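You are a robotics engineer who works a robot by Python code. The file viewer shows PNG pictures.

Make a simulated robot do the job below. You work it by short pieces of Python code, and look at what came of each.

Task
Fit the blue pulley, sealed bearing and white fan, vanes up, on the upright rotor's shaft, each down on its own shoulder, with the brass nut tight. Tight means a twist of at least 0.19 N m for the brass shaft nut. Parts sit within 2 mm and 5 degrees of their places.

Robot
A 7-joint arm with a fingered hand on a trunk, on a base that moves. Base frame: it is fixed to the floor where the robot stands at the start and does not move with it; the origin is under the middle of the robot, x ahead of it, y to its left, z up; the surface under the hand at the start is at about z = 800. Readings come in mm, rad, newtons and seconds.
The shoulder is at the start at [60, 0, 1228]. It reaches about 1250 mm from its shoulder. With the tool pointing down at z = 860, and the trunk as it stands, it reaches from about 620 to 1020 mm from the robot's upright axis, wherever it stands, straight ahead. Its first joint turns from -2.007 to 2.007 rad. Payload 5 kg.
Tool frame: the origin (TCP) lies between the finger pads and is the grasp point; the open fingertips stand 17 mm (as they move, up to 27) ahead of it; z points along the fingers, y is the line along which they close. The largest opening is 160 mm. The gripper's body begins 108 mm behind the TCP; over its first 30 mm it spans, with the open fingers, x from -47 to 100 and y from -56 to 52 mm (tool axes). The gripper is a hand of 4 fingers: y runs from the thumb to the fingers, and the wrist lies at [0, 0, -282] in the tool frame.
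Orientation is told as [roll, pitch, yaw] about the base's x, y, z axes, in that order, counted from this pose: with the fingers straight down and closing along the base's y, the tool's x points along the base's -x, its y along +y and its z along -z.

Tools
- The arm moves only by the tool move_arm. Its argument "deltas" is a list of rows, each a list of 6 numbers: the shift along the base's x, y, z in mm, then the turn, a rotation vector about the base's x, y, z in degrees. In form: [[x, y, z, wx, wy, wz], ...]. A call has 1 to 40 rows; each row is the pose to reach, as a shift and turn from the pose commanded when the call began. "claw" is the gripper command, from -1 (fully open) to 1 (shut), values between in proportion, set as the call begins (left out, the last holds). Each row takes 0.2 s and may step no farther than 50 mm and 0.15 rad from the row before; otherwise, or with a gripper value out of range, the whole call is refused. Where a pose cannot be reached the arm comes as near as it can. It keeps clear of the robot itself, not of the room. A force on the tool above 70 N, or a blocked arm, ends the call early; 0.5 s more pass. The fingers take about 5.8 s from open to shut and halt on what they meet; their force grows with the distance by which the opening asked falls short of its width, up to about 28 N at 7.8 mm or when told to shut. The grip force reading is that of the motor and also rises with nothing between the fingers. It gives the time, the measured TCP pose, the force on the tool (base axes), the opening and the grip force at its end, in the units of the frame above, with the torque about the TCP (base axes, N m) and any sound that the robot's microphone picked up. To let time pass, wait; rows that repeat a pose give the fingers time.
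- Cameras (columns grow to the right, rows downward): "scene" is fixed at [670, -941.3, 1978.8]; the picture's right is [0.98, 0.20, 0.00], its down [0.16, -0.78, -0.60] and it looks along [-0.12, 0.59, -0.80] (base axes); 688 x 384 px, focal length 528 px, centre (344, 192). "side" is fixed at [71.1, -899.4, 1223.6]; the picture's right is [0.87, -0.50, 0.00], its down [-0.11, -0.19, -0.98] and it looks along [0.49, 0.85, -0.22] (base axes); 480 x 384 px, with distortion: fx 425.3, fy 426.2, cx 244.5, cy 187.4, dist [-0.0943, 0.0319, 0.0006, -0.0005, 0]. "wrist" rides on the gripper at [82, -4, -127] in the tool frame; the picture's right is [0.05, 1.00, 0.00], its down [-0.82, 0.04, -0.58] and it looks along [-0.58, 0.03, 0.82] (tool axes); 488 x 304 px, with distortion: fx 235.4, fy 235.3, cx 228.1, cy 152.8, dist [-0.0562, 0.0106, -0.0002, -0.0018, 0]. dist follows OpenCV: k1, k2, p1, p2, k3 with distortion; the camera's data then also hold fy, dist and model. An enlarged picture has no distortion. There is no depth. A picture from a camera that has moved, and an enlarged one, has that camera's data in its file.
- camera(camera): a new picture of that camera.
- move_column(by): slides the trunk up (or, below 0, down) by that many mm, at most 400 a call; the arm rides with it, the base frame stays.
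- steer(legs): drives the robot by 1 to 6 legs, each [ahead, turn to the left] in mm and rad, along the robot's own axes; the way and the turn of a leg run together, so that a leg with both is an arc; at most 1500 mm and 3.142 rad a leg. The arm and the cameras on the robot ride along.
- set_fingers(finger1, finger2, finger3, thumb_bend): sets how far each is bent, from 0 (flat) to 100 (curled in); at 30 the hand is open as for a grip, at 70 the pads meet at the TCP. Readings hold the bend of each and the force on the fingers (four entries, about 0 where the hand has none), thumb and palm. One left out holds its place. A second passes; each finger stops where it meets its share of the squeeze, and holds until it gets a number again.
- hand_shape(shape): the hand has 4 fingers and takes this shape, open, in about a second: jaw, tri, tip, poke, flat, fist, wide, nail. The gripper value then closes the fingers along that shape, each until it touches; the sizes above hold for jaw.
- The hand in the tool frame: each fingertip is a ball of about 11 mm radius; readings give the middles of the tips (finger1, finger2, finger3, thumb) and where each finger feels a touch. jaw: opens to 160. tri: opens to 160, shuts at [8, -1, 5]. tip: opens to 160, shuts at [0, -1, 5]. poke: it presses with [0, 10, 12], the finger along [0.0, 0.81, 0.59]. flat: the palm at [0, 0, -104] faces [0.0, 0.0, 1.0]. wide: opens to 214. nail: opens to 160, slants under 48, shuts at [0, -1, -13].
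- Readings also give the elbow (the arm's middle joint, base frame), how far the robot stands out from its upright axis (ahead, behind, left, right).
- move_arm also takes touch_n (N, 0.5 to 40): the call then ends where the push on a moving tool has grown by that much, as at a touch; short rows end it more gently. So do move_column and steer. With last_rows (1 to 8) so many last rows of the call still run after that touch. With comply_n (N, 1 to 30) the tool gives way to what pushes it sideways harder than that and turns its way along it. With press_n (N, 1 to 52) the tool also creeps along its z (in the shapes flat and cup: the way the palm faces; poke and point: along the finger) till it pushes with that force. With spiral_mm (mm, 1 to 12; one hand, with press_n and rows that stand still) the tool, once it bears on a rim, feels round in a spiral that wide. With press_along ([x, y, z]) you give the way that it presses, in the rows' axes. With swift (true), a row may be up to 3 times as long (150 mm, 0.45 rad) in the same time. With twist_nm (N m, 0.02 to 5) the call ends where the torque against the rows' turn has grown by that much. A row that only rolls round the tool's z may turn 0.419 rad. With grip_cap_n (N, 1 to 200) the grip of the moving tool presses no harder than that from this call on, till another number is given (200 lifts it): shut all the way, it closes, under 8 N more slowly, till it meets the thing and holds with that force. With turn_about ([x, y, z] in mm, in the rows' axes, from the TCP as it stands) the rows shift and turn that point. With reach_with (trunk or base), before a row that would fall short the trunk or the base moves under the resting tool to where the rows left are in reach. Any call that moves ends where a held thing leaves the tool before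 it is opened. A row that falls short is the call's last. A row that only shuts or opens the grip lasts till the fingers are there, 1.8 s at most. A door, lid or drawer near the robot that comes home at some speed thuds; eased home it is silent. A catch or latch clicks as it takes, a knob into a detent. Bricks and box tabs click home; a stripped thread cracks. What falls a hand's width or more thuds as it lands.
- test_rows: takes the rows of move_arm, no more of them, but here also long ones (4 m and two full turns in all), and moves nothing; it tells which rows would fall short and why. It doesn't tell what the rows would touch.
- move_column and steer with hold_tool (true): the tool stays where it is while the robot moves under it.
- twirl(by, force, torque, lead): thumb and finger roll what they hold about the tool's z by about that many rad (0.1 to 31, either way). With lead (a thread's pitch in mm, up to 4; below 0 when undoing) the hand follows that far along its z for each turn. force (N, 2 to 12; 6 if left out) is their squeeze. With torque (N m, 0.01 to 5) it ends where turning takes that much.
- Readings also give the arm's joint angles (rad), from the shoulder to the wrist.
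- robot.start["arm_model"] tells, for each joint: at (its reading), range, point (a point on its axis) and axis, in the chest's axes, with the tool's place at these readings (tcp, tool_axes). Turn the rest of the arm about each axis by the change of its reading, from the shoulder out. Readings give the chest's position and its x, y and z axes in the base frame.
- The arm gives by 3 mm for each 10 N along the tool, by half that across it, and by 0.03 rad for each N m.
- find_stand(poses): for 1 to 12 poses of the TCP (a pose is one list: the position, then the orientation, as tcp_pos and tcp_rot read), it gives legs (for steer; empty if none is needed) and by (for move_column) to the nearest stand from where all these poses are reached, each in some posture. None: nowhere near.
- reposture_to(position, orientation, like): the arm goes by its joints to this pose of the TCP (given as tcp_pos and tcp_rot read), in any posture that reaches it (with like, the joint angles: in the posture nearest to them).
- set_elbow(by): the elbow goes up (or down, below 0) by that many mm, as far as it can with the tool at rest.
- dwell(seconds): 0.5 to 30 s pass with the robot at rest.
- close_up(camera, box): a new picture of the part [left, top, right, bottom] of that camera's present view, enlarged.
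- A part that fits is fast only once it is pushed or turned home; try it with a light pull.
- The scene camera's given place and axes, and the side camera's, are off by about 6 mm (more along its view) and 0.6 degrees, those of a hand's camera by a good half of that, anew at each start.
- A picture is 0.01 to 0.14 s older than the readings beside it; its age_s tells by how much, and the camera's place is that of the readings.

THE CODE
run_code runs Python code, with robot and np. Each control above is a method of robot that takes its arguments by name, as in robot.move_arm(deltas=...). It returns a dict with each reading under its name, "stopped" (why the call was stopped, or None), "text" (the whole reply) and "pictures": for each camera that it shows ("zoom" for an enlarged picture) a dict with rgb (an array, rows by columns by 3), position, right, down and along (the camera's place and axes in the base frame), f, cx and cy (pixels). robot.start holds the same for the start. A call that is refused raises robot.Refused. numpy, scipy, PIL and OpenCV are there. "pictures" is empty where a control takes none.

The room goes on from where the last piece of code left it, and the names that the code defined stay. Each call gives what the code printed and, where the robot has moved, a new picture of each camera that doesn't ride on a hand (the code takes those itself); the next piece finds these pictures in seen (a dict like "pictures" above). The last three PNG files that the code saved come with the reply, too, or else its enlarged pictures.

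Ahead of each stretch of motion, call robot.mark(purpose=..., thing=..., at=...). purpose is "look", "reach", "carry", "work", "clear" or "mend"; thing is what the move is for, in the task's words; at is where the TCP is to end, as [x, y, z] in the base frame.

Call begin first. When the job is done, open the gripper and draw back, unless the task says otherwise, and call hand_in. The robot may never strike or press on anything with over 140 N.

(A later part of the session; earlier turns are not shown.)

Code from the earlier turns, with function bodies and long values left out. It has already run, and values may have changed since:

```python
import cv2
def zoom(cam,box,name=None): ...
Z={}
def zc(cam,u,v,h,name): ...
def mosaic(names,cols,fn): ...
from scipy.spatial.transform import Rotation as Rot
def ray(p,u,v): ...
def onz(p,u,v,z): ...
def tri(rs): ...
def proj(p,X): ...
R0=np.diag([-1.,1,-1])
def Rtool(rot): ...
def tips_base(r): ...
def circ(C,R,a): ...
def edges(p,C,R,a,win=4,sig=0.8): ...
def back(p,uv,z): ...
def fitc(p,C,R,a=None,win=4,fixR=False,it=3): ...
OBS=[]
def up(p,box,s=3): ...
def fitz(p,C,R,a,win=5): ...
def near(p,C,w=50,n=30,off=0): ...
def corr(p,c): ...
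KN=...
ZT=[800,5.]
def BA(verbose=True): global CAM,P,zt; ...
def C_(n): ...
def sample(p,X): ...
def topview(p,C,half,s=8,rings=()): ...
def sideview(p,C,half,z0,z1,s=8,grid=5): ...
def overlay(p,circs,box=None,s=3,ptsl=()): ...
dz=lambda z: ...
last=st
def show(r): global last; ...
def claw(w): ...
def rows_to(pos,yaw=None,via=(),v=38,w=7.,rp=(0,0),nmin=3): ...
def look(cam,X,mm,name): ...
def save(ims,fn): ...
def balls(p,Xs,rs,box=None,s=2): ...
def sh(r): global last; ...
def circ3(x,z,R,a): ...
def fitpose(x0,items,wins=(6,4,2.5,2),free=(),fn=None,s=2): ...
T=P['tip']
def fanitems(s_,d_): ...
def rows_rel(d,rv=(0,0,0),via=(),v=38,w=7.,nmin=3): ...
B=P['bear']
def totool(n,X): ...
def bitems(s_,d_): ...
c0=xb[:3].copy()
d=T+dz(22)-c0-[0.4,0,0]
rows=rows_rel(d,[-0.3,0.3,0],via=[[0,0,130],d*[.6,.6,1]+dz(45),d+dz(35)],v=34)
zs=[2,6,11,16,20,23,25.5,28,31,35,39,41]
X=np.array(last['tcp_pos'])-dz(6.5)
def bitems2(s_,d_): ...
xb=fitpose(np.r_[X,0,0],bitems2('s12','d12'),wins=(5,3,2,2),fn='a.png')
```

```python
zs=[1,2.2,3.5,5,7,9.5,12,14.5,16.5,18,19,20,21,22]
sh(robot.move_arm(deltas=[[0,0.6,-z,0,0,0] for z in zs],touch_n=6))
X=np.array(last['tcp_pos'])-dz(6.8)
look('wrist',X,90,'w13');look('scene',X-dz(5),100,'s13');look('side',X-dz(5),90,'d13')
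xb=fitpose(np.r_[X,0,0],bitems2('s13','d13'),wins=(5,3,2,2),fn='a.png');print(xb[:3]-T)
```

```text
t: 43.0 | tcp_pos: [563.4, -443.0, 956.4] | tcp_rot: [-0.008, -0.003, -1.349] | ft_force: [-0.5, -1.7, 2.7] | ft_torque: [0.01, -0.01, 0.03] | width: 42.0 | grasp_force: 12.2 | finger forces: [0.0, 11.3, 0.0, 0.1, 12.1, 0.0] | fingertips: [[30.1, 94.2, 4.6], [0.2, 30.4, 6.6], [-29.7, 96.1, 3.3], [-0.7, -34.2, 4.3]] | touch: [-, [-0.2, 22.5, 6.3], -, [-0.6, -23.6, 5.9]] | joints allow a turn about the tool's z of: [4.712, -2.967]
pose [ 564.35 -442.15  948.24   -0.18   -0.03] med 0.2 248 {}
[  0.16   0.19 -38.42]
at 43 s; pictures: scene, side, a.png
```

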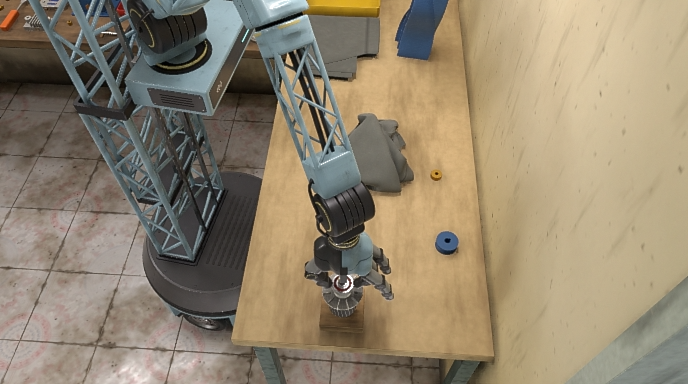

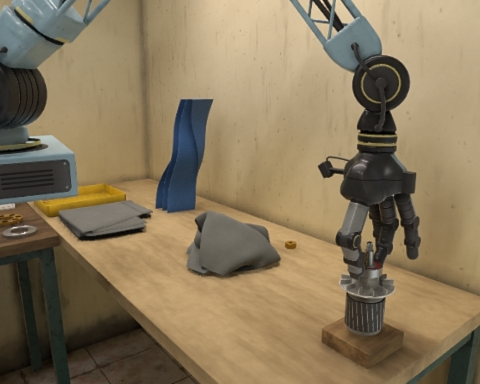

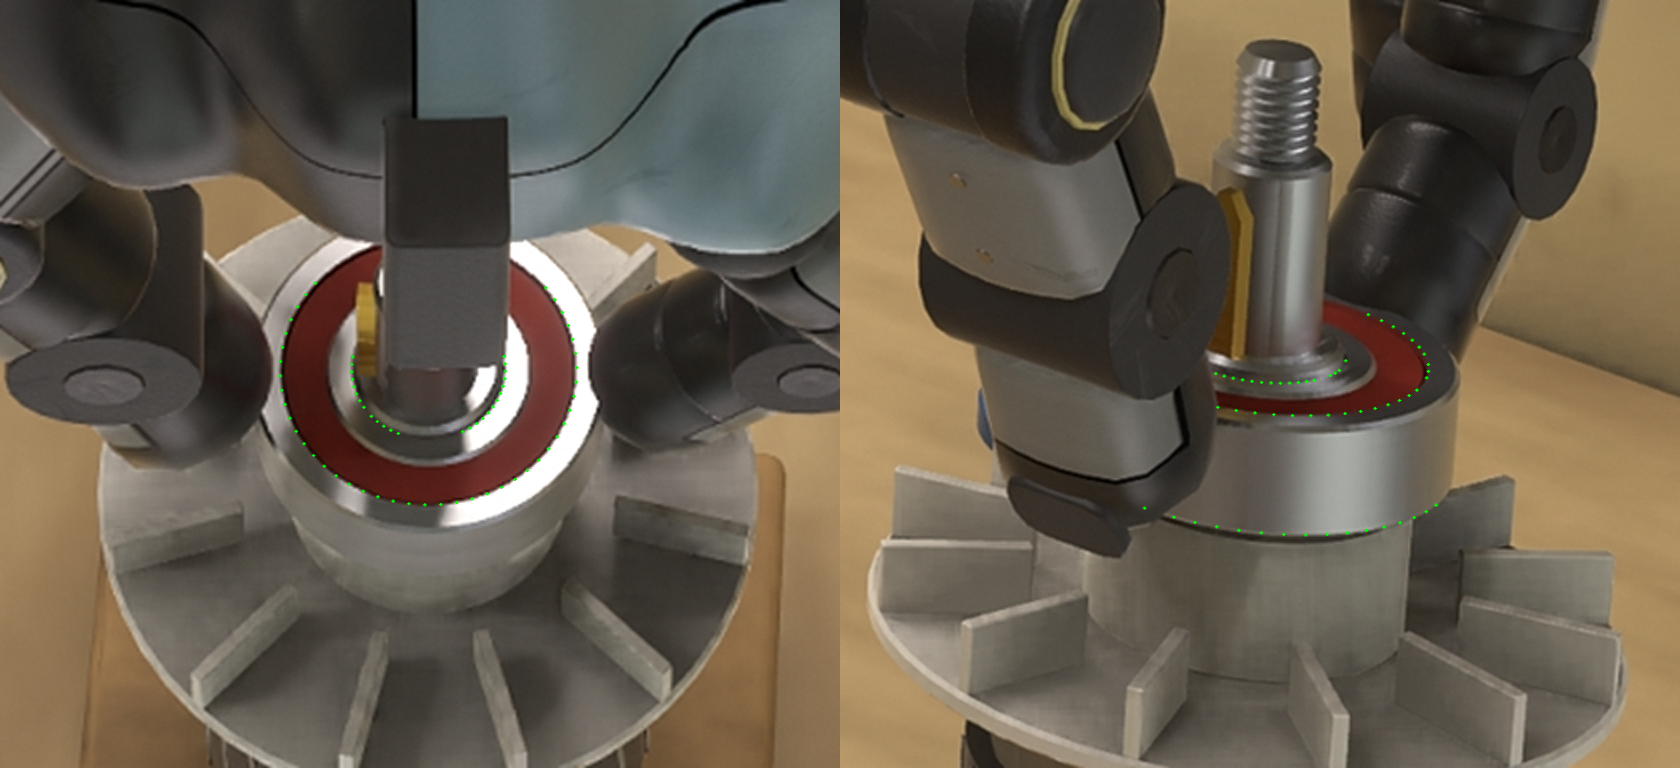

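```python
zc('scene',480,350,64,'s_wall');zc('scene',460,40,80,'s_wall2');zc('side',150,160,120,'d_wall')
save([up(Z['s_wall'],[0,0,688,384],2)],'a.png');save([up(Z['w13_full'],[0,0,488,304],3)],'b.png');save([Z['s_wall2']['rgb'],Z['d_wall']['rgb']],'c.png')
print(last['joint angles'])
```

```text
[0.621, 0.716, -0.127, 1.782, 0.126, 0.653, -1.04]
at 43 s; pictures: a.png, b.png, c.png
```

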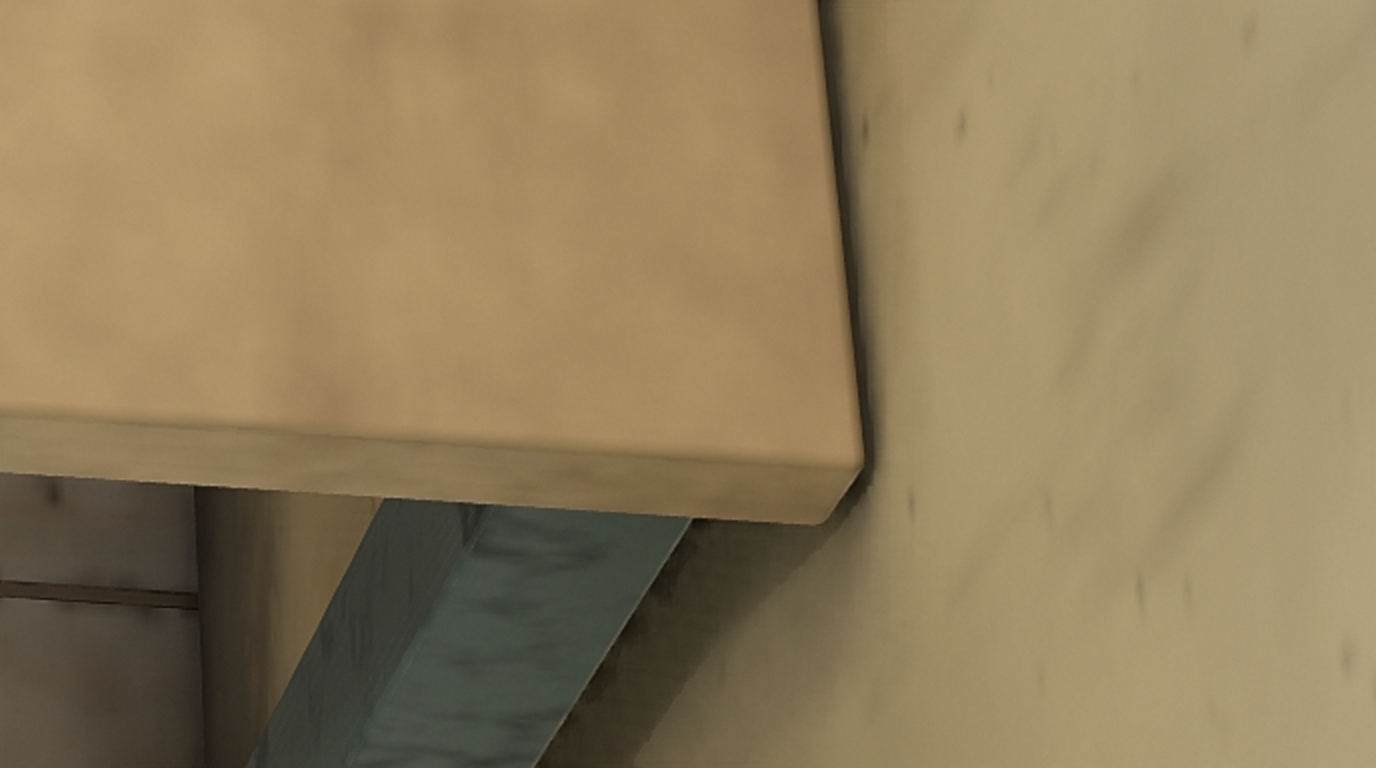

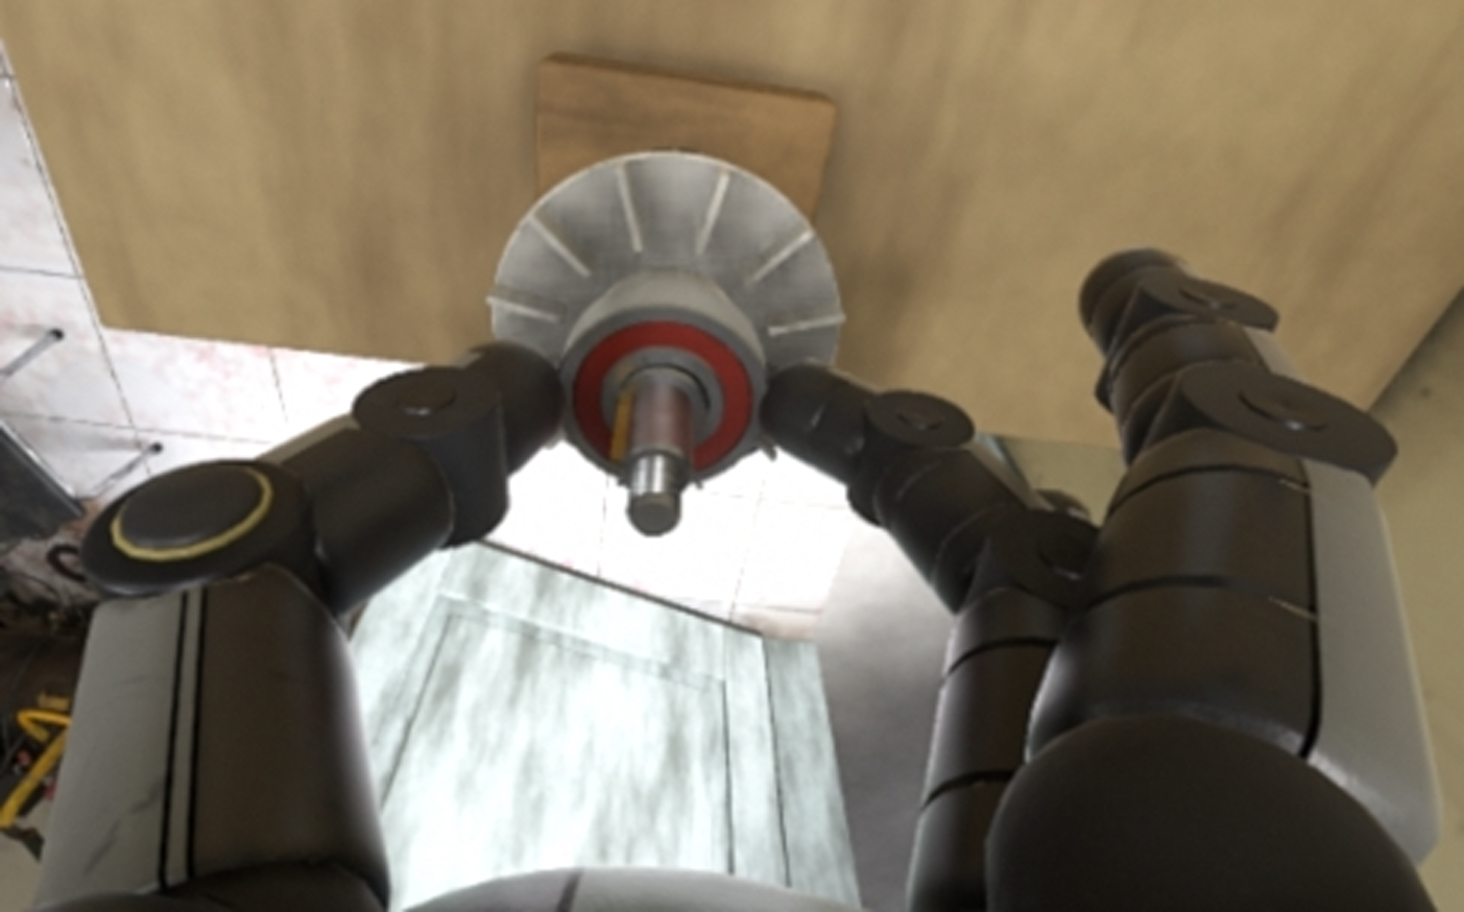

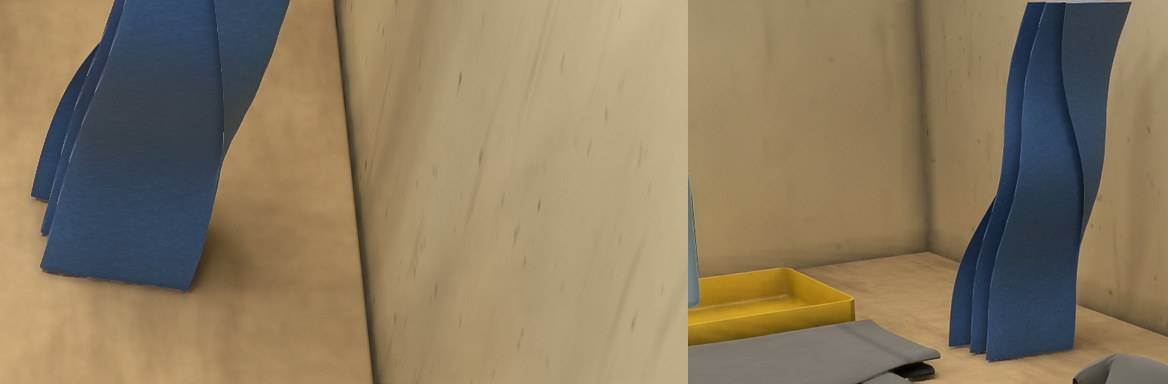

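```python
p=C_('s_wall');e1=onz(p,431,233,zt);e2=onz(C_('s_wall2'),334,0,zt);u=(e2-e1)/np.linalg.norm(e2-e1);wn=np.array([u[1],-u[0],0]);print(e1,e2,np.degrees(np.arctan2(wn[1],wn[0])))
for uv in[(97.5,245),(102.5,382)]: print('wall behind table edge',(onz(p,*uv,0)-e1)@wn)
print('pulley to edge',(e1-P['pul'])@wn,'nut',(e1-P['nut'])@wn)
p0=np.array(last['tcp_pos']);y0=-77.3
def chain(way):
    rows=[];pp=p0;yy=y0
    for pos,yaw in way:
        n=int(max(1,np.ceil(abs(yaw-yy)/30)))
        for i in range(1,n+1): rows.append([float(a) for a in (pp+(np.array(pos)-pp)*i/n-p0)]+[0,0,yy+(yaw-yy)*i/n-y0])
        pp=np.array(pos);yy=yaw
    return rows
U=P['pul']
for a,b in[(8,-201),(40,-169),(70,-139),(98,-111),(-120,31),(-100,51)]:
    r=robot.test_rows(deltas=chain([(p0+dz(70),y0),(U+dz(80),a),(U+dz(3),a),(U+dz(80),a),(T+dz(40),b),(T-dz(10),b)]));print(a,b,r['text'])
```

```text
[ 919.54 -477.98  798.62] [731.31 858.03 798.62] 8.019273697393011
wall behind table edge 2.6825557424284288
wall behind table edge 2.3973028402184613
pulley to edge 94.90514534624643 nut 112.6183440452395
8 -201 every row is in reach
fingertips at the last pose, as now bent (base frame): [[559.0, -540.0, 968.0], [554.0, -471.0, 967.0], [503.0, -521.0, 969.0], [577.0, -410.0, 970.0]]
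40 -169 every row is in reach
fingertips at the last pose, as now bent (base frame): [[612.0, -528.0, 968.0], [571.0, -472.0, 967.0], [554.0, -542.0, 969.0], [558.0, -409.0, 970.0]]
70 -139 every row is in reach
fingertips at the last pose, as now bent (base frame): [[649.0, -493.0, 968.0], [585.0, -465.0, 967.0], [605.0, -534.0, 969.0], [543.0, -416.0, 970.0]]
98 -111 every row is in reach
fingertips at the last pose, as now bent (base frame): [[663.0, -448.0, 968.0], [594.0, -453.0, 967.0], [644.0, -504.0, 969.0], [533.0, -430.0, 970.0]]
-120 31 every row is in reach
fingertips at the last pose, as now bent (base frame): [[491.0, -377.0, 968.0], [549.0, -415.0, 967.0], [541.0, -344.0, 969.0], [583.0, -471.0, 970.0]]
-100 51 every row is in reach
fingertips at the last pose, as now bent (base frame): [[473.0, -406.0, 968.0], [541.0, -423.0, 967.0], [509.0, -358.0, 969.0], [591.0, -463.0, 970.0]]
at 43 s; pictures: scene, side
```

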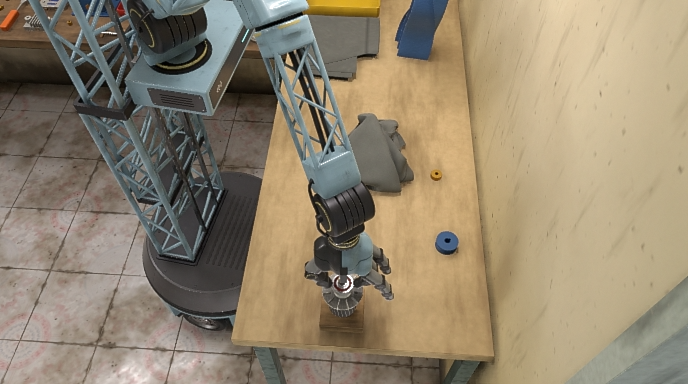

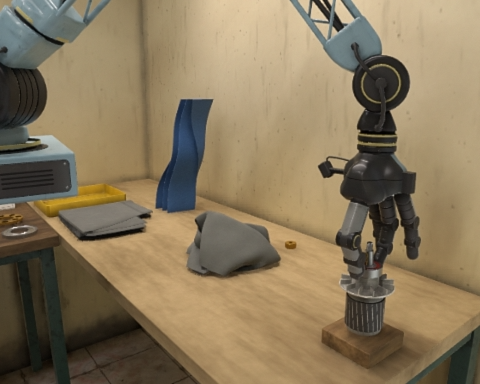

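```python
for n in('w8','w9'):
    p=C_(n);C,R,e=fitc(p,B+([1,2,0] if n=='w9' else [0,0,0]),10.25,win=6);OBS.append(('bear','wrist',Z[n],proj(p,C)[0],0.6));print(n,C-B,R)
for n,o in(('w11',[-0.76,0.54,22.24]),('w12',[0.04,-0.7,-19.06]),('w13',[.16,.19,-38.42])):
    p=C_(n);im=Z[n]['rgb'].astype(float);m=(im[...,0]>2.2*im[...,1])&(im[...,0]>50);ys,xs_=np.nonzero(m)
    el=cv2.fitEllipse(cv2.convexHull(np.stack([xs_,ys],1).astype(np.float32)));c=back(p,el[0],T[2]+o[2])[0]
    C,R,e=fitc(p,c,19.7,win=6);print(n,C-T-o,R,e);OBS.append((('tip',np.array(o)),'wrist',Z[n],proj(p,C)[0],0.6))
for n in('s9','d9'):
    for X in Z[n]['tips'][[1,3]]: KN.append(({'s':'scene','d':'side'}[n[0]],Z[n],X,proj(C_(n),X)[0],0.8))
ZT[:]=[798.7,0.6];BA();T=P['tip'];U=P['pul']
HP=np.array([[30,136,-14],[-30,136,-14],[41,125,-14],[-41,125,-14],[30,125,-3],[-30,125,-3],[106,-19,-140],[106,12,-140],[-75,10,-150],[-75,-10,-150],[17,-80,-55],[-17,-80,-55],[0,-48,20],[0,46,20],[50,57,-140],[-50,57,-140],[50,-57,-140],[-50,-57,-140]])
def clear(rows,extra=()):
    p0=np.array(last['tcp_pos']);R=Rtool(last['tcp_rot']);out=[]
    for r in rows:
        X=p0+r[:3]+Rot.from_rotvec(np.radians(r[3:])).apply(np.vstack([HP]+list(extra))@R.T)
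        w=((e1-X)@wn+2.5).min();rr=np.linalg.norm(X[:,:2]-T[:2],axis=1)
        s=min(np.hypot(np.maximum(rr-10,0),np.maximum(X[:,2]-T[2],0)).min(),np.hypot(np.maximum(rr-45,0),np.maximum(X[:,2]-T[2]+64,0)).min())
        out.append((round(w),round(s)))
    return out
p0=np.array(last['tcp_pos'])
rows=rows_to([U[0],U[1],862],-228,via=[p0+dz(100),p0+[40,40,130],[U[0]-60,U[1]-50,1030],[U[0]-15,U[1]-10,930]],v=42,w=8.2)
print(len(rows),clear(rows));print(robot.test_rows(deltas=rows)['text'])
```

```text
w8 [-0.36  0.35  0.  ] 10.248405598733362
w9 [0.72 2.2  0.  ] 10.201969676521188
w11 [-0.19 -0.37  0.  ] 19.768787504356563 0.0032714757314309395
w12 [-0.37  1.99  0.  ] 19.718786183859002 0.0028570440694757337
w13 [-0.96 -0.45  0.  ] 19.80020351730993 0.005580295071046848
{'scene': array([-0.92,  0.6 ,  9.57, -0.78,  0.01, -0.14]), 'side': array([-5.1 ,  0.61, -0.53, -0.36,  0.22,  0.04]), 'wrist': array([ 4.01,  1.71,  1.73,  0.1 ,  0.05, -0.03])} 798.6783419367848 0.4379527128226075 cost 35.673557329838424 53
tip [ 563.75 -442.46  986.85] [0.52 0.57 0.71]
bear [ 450.63 -266.85  812.6 ] [0.44 0.57 0.52]
fan [ 651.34 -274.69  820.76] [0.45 0.58 0.5 ]
pul [ 786.29 -212.5   822.71] [0.56 0.64 0.51]
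nut [738.08   4.9  812.62] [0.59 0.66 0.55]
[-0.11  0.11  0.04 -0.09 -0.27 -0.17  0.06  0.13  0.67  0.21 -0.6  -0.   -0.4  -0.14  0.22  0.13  0.01 -0.23  0.29  0.19 -0.18 -0.29 -0.1   0.17 -0.32 -0.05
  0.37 -0.04  0.2   0.03 -0.22 -0.68 -0.63 -0.46  1.16  0.74  1.02 -0.73 -1.51  1.33 -0.01 -1.11 -0.73  2.21  1.26 -0.92 -0.2   0.14  0.32  0.22 -0.48  1.11
  0.38 -1.05  0.37 -0.15 -0.41  0.13  0.41 -0.41 -0.06  0.04 -0.09  0.12 -0.01 -0.05  0.08 -0.08]
28 [(212, 15), (213, 20), (214, 28), (211, 37), (208, 35), (203, 33), (196, 35), (186, 45), (176, 60), (166, 80), (157, 103), (149, 122), (137, 132), (115, 135), (96, 128), (79, 123), (63, 115), (49, 108), (37, 106), (29, 105), (23, 109), (20, 115), (19, 123), (19, 130), (20, 137), (21, 138), (22, 138), (22, 138)]
every row is in reach
fingertips at the last pose, as now bent (base frame): [[737.0, -297.0, 854.0], [764.0, -233.0, 853.0], [696.0, -254.0, 855.0], [812.0, -189.0, 855.0]]
at 43 s; pictures: scene, side
```

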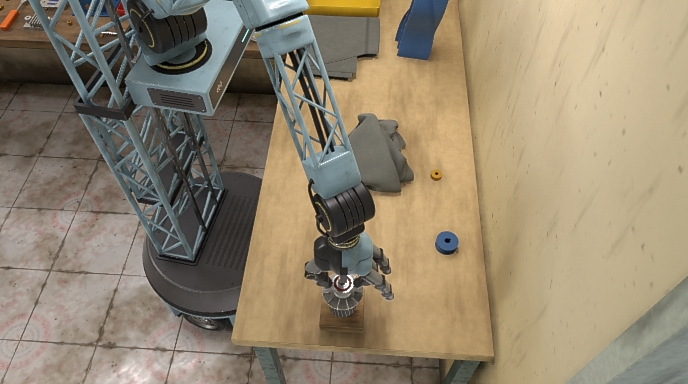

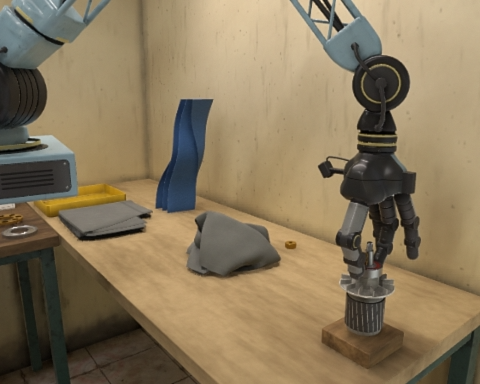

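```python
robot.mark(purpose='clear',thing='sealed bearing',at=[float(p0[0]),float(p0[1]),1015.])
sh(robot.move_arm(deltas=[[0,0,0,0,0,0]],claw=claw(58)))
robot.mark(purpose='reach',thing='blue pulley',at=[float(U[0]),float(U[1]),826.])
p0=np.array(last['tcp_pos'])
rows=rows_to([U[0]-8,U[1]-1,866],-228,via=[p0+dz(100),p0+[40,40,130],[U[0]-70,U[1]-50,1030],[U[0]-28,U[1]-10,930]],v=42,w=8.2)
print(clear(rows))
show(robot.move_arm(deltas=rows,claw=claw(66)))
look('wrist',U,90,'w14');look('scene',T-dz(40),110,'s14');look('side',T-dz(40),100,'d14');look('scene',U+dz(80),330,'s14b')
xb=fitpose(np.r_[T-dz(38.4),0,0],bitems2('s14','d14'),wins=(3,2,2),fn='a.png');print(xb[:3]-T)
p=C_('w14');print(fitc(p,U,28.2,win=7),U)
save([overlay(p,[(U,28.2)],None,2),up(Z['s14b'],[144,0,544,384],2)],'b.png')
```

```text
t: 45.5 | tcp_pos: [563.5, -443.1, 956.3] | tcp_rot: [-0.008, -0.002, -1.349] | ft_force: [0.6, 1.5, -0.2] | mean force: [0.02, -0.15, 0.66] | ft_torque: [0.01, -0.01, -0.03] | width: 57.6 | grasp_force: 0.2 | finger forces: [0.0, 0.0, 0.0, 0.0, 0.0, 0.0] | fingertips: [[30.6, 123.7, -13.9], [-0.5, 38.7, 5.8], [-30.5, 120.9, -10.5], [0.1, -42.1, 3.7]] | joints allow a turn about the tool's z of: [4.712, -2.967]
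[(212, 15), (213, 20), (214, 27), (211, 37), (208, 35), (203, 33), (197, 35), (188, 44), (178, 59), (169, 79), (161, 101), (154, 117), (142, 128), (121, 129), (103, 121), (87, 115), (72, 109), (58, 102), (47, 99), (39, 98), (34, 101), (30, 108), (29, 116), (29, 124), (29, 130), (30, 131), (30, 131), (30, 132)]
t: 51.5
tcp_pos: [779.2, -214.7, 863.3]
tcp_rot: [-0.003, -0.001, 2.302]
ft_force: [0.9, -0.1, -0.9]
ft_torque: [0.0, 0.0, 0.04]
width: 64.9
grasp_force: 0.1
shape: tip
bend: [2.0, 54.0, 2.0, 54.0]
finger forces: [0.1, 0.0, 0.0, 0.0, 0.0, 0.0]
fingertips: [[29.9, 125.0, -15.1], [-0.3, 42.9, 5.6], [-30.8, 124.8, -14.4], [-0.5, -45.1, 3.9]]
joint angles: [-0.113, 1.068, -0.628, 1.524, 0.792, 0.819, 1.58]
elbow: [512.0, 28.3, 1437.4]
joints allow a turn about the tool's z of: [1.571, -5.76]
trunk travel left (down, up): [-583.0, 407.0]
robot x, y, heading: [-1.5, 2.8, -0.002]
stands out: [862.0, 310.0, 350.0, 350.0]
chest position: [0.0, 0.9, 1228.2]
chest axes: [[1.0, 0.0, -0.0002], [0.0, 1.0, 0.0], [0.0002, 0.0, 1.0]]
pose [ 563.93 -442.2   948.44   -0.41   -0.13] med 0.2 256 {}
[  0.18   0.25 -38.41]
(array([ 786.88, -212.07,  822.71]), np.float64(28.181437440696282), 0.007181562995578261) [ 786.29 -212.5   822.71]
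at 52 s; pictures: scene, side, a.png, b.png
```

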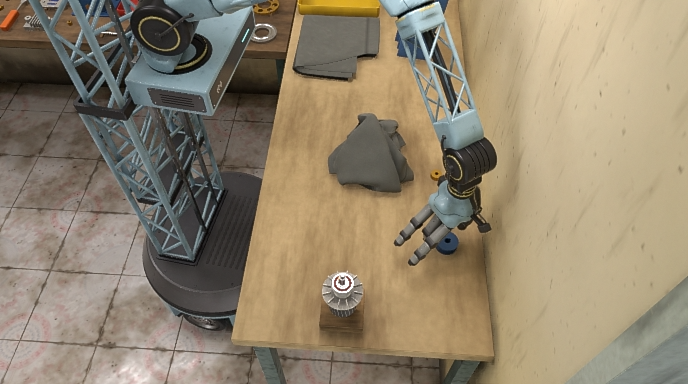

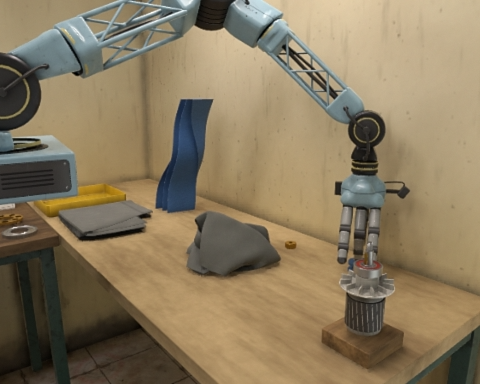

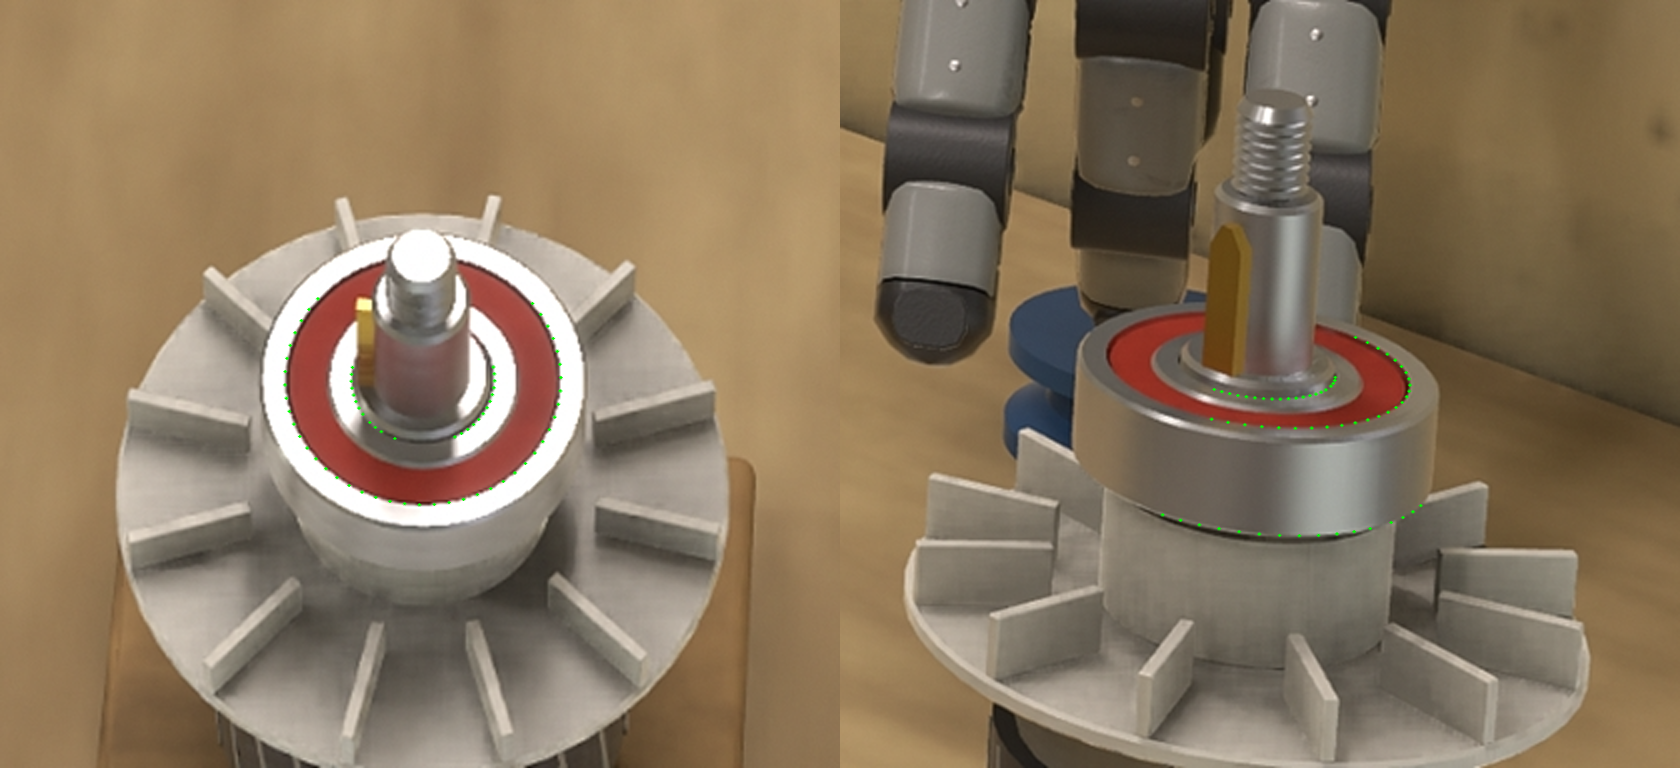

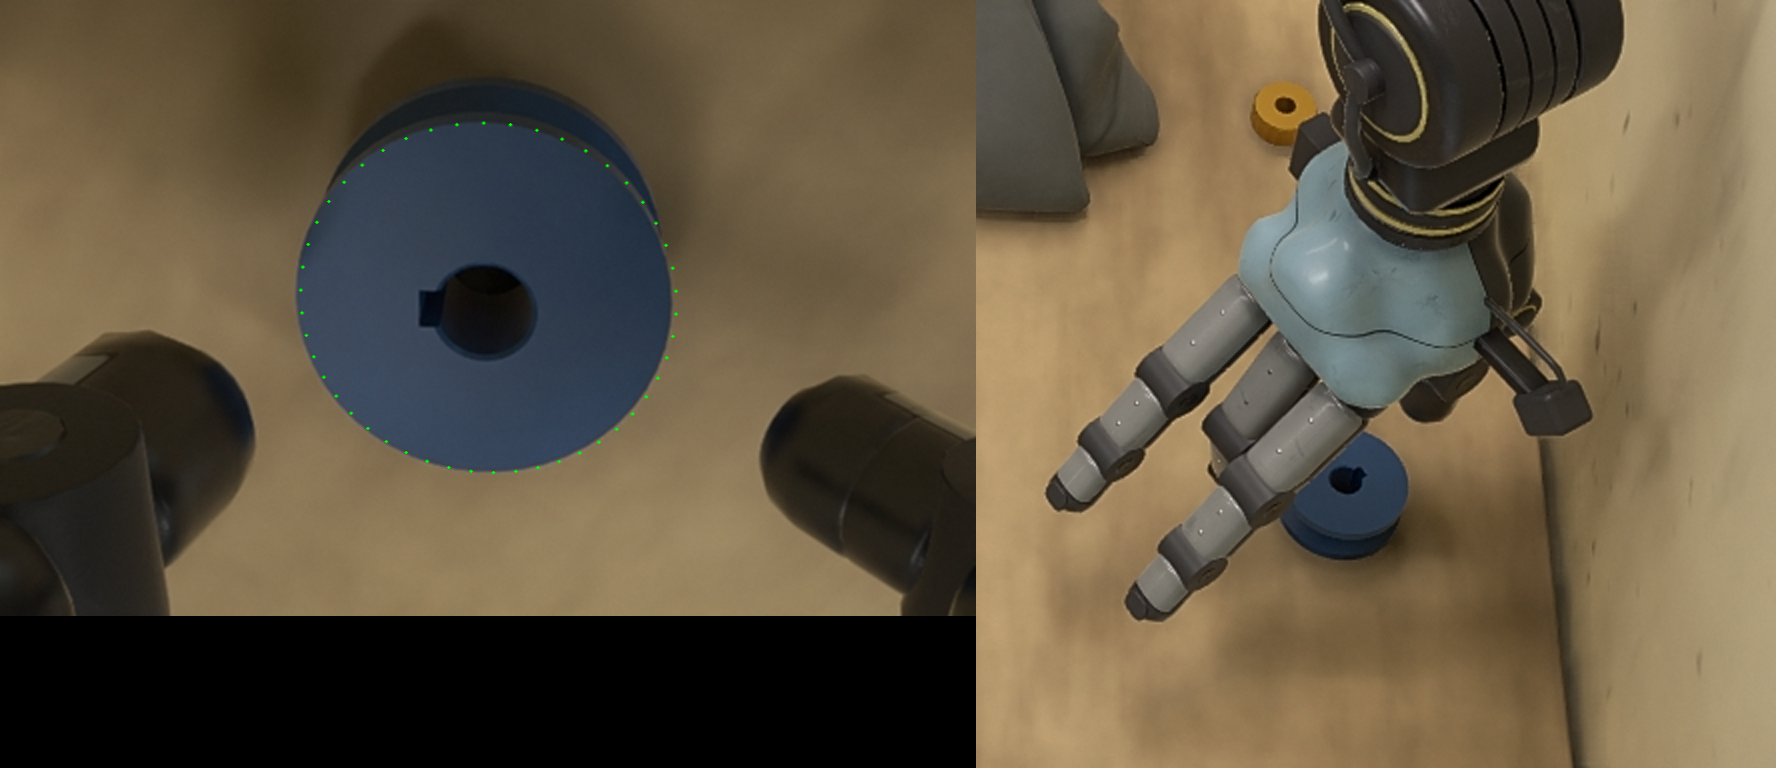

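```python
p0=np.array(last['tcp_pos']);d=np.array([786.8,-212.4,826.3])-p0
sh(robot.move_arm(deltas=rows_rel(d,via=[d*[1,1,.3],d*[1,1,.5]],v=7),touch_n=4))
look('wrist',U,90,'w15');look('scene',U,100,'s15');look('side',U,100,'d15')
p=C_('w15');C,R,e=fitc(p,U,28.2,win=7);print(C,R,totool('w15',C))
t=tips_base(last)[[1,3]]
save([balls(C_('s15'),t,[11,13],[100,0,600,384]),balls(C_('w15'),t,[11,13],None,2)],'a.png')
```

```text
t: 53.9 | tcp_pos: [787.0, -211.8, 826.8] | tcp_rot: [-0.003, -0.001, 2.304] | ft_force: [0.1, 0.6, -0.4] | ft_torque: [-0.01, 0.02, -0.02] | width: 64.9 | grasp_force: 0.0 | finger forces: [0.1, 0.0, 0.0, 0.1, 0.0, 0.0] | fingertips: [[29.9, 125.0, -15.1], [-0.3, 42.9, 5.6], [-30.8, 124.8, -14.4], [-0.5, -45.1, 3.9]] | joints allow a turn about the tool's z of: [1.571, -5.76]
[ 788.41 -212.91  822.71] 27.9989125007735 [ 1.78 -0.29  4.09]
at 54 s; pictures: scene, side, a.png
```

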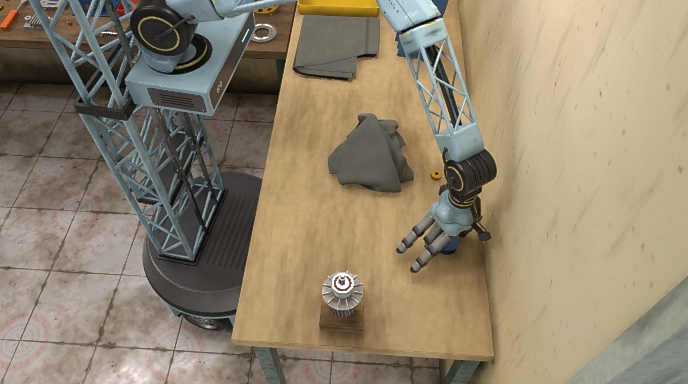

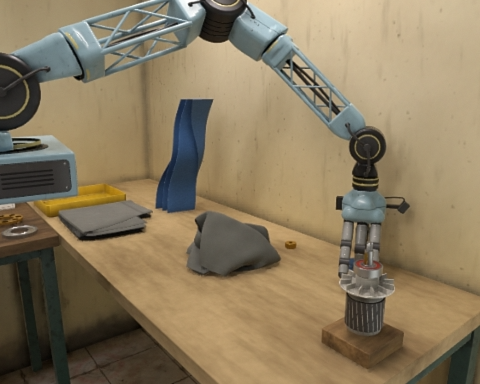

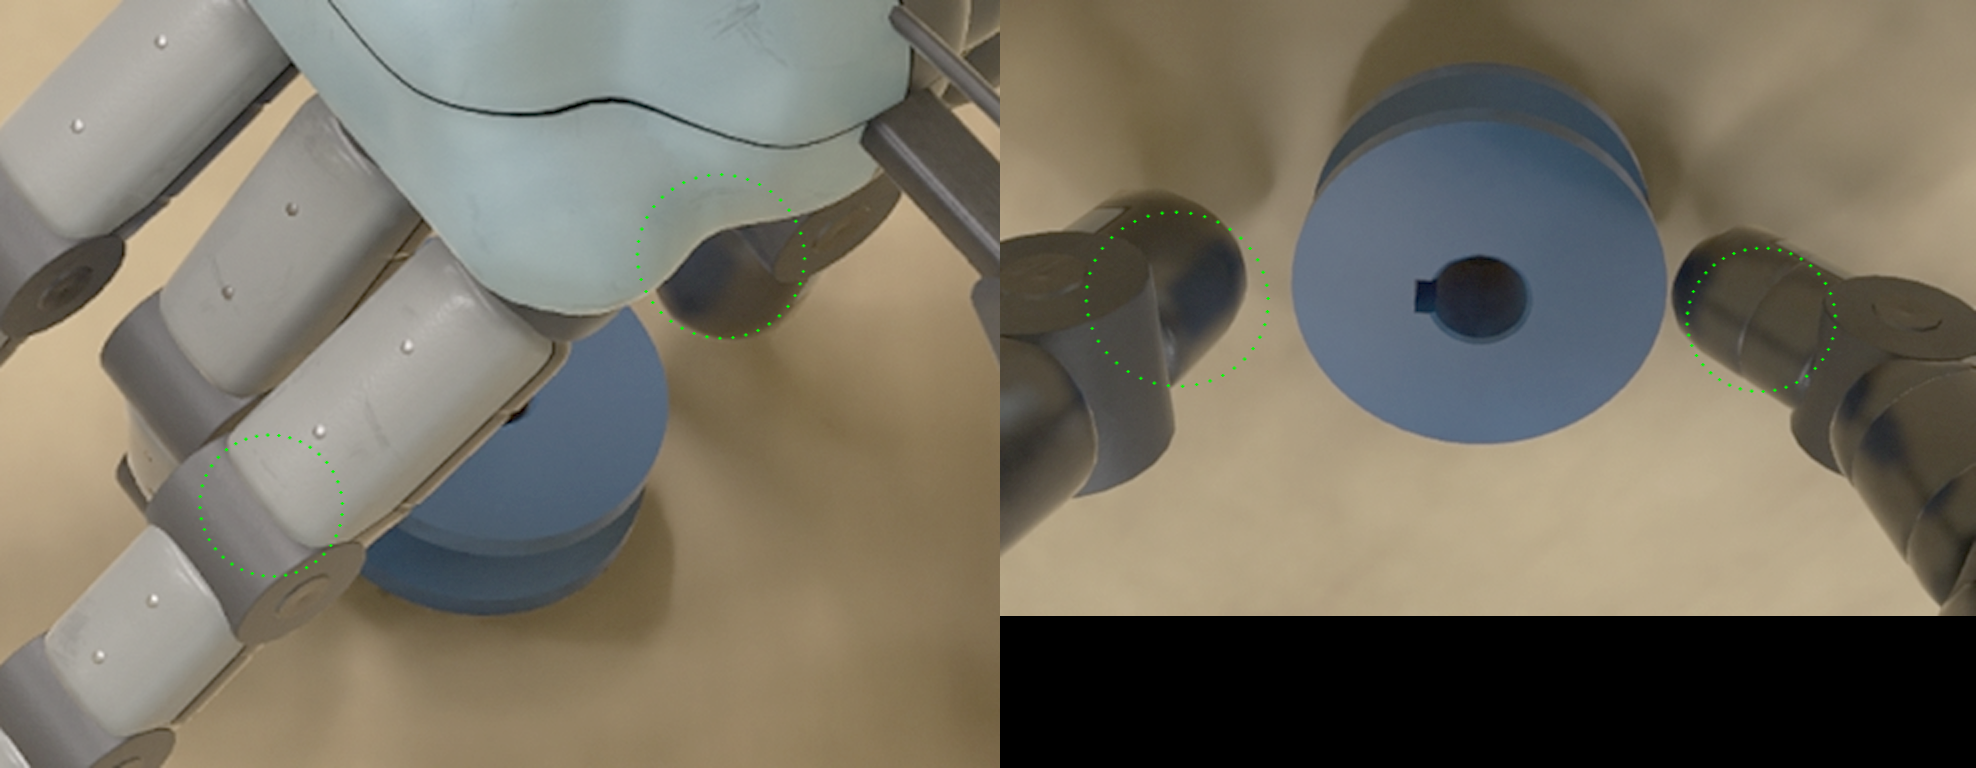

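```python
ws=[n for n in Z if n[0]=='w' and 'tcp' in Z[n]]
pp=np.array([totool(n,Z[n]['position']) for n in ws]);print(pp.mean(0),pp.std(0))
Ms=[Rtool(Z[n]['rot']).T@np.stack([Z[n]['right'],Z[n]['down'],Z[n]['along']],1) for n in ws];Mw=Rot.from_matrix(np.array(Ms)).mean().as_matrix();pw=pp.mean(0)
def WT(n):
    # wrist picture in a frame at the TCP: x'=-tool x, y'=tool y, z'=-tool z
    q=dict(Z[n]);q['position']=R0@pw;q['right'],q['down'],q['along']=(R0@Mw).T;Z['wT'+n]=q;return C_('wT'+n)
def inhand(n,C0,R,a=None,win=8):
    p=WT(n);C,r,e=fitc(p,C0,R,a,win=win,it=4);return p['position']+(C-p['position'])*R/r,e
for n in('w9','w10','w11','w12','w13'): print(n,inhand(n,[-1,0,-6],19.75))
print('w15',inhand('w15',[-1,2.5,-4],28.35))
print('w14',inhand('w14',R0@totool('w14',U),28.35),R0@totool('w14',U))
for n in('s_pul','s_pul4'):print(fitc(C_(n),U,28.3))
print(fitc(C_('s_bear'),P['bear'],19.75),fitc(C_('d_bear'),P['bear'],19.75))
```

```text
[  82.27   -3.51 -127.19] [0.77 1.23 0.69]
w9 (array([-0.81, -0.71, -5.77]), 0.006023509055879117)
w10 (array([-0.96, -0.02, -6.5 ]), 0.006447427963793828)
w11 (array([-0.97,  0.03, -6.49]), 0.01641044643871581)
w12 (array([-0.96,  0.04, -6.47]), 0.022198692134239195)
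w13 (array([-0.76, -0.01, -6.15]), 0.021905842716510193)
w15 (array([ 0.21,  2.98, -4.38]), 0.01053963053561624)
w14 (array([ -3.18,  -4.73, -42.2 ]), 0.006876521589761708) [ -3.14  -6.63 -40.61]
(array([ 786.23, -212.43,  822.71]), np.float64(28.005817207313566), 0.0006418098820439866)
(array([ 786.21, -212.42,  822.71]), np.float64(28.00107065129527), 0.0030729528743265178)
(array([ 450.42, -266.82,  812.6 ]), np.float64(19.732337787552108), 0.0024234692434106364) (array([ 450.79, -266.96,  812.6 ]), np.float64(19.707574561145456), 0.0005755952577928269)
at 54 s; pictures: none, as the robot has not moved
```

```python
sh(robot.move_arm(deltas=[[-2.2,-2.0,0.3,0,0,0]]*4,claw=1,grip_cap_n=14))
if last['grasp_force']<10: sh(robot.move_arm(deltas=[[0,0,0,0,0,0]]*3))
look('wrist',U,90,'w16');print(inhand('w16',[-1,0,-3],28.0))
robot.mark(purpose='carry',thing='blue pulley',at=[float(T[0]),float(T[1]),978.])
sh(robot.move_arm(deltas=[[-z*z/160,-z*z/320,z,0,0,0] for z in (3,9,18,30,42,50)]))
X=np.array(last['tcp_pos'])-dz(3.5)
look('wrist',X,90,'w17');look('scene',X,100,'s17');look('side',X,90,'d17');print(inhand('w17',[-1,0,-3.5],28.0))
save([up(Z['s17'],[144,0,544,384],2),up(Z['d17'],[0,0,480,384],2)],'a.png');save([up(Z['w16'],[0,0,488,304],2),up(Z['w17'],[0,0,488,304],2)],'b.png')
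```

```text
t: 55.2 | tcp_pos: [785.5, -214.4, 824.8] | tcp_rot: [-0.003, -0.001, 2.304] | ft_force: [-0.2, 0.3, 0.2] | mean force: [0.3, 0.1, -0.07] | ft_torque: [0.02, 0.01, 0.03] | width: 50.8 | grasp_force: 14.0 | finger forces: [0.1, 11.5, 0.0, 0.0, 11.8, 0.1] | fingertips: [[30.4, 117.9, -9.3], [0.2, 35.4, 6.3], [-30.2, 117.5, -8.7], [-0.2, -37.5, 4.3]] | touch: [-, [0.3, 27.2, 6.2], -, [0.8, -28.8, 3.9]] | joints allow a turn about the tool's z of: [1.571, -5.76]
(array([-1.24, -0.44, -2.94]), 0.03084000176569468)
t: 56.8 | tcp_pos: [768.5, -219.6, 876.5] | tcp_rot: [0.002, -0.002, 2.307] | ft_force: [-2.0, 0.6, -3.3] | ft_torque: [0.0, -0.01, -0.02] | width: 50.8 | grasp_force: 14.3 | finger forces: [0.1, 13.1, 0.0, 0.1, 12.8, 0.1] | fingertips: [[30.5, 95.3, 4.5], [0.2, 35.4, 6.3], [-30.4, 95.3, 4.3], [-0.2, -37.5, 4.3]] | touch: [-, [-0.5, 27.7, 6.1], -, [1.0, -27.8, 4.2]] | joints allow a turn about the tool's z of: [1.571, -5.76]
(array([-1.19, -0.13, -3.27]), 0.03256150166500227)
at 57 s; pictures: scene, side, a.png, b.png
```

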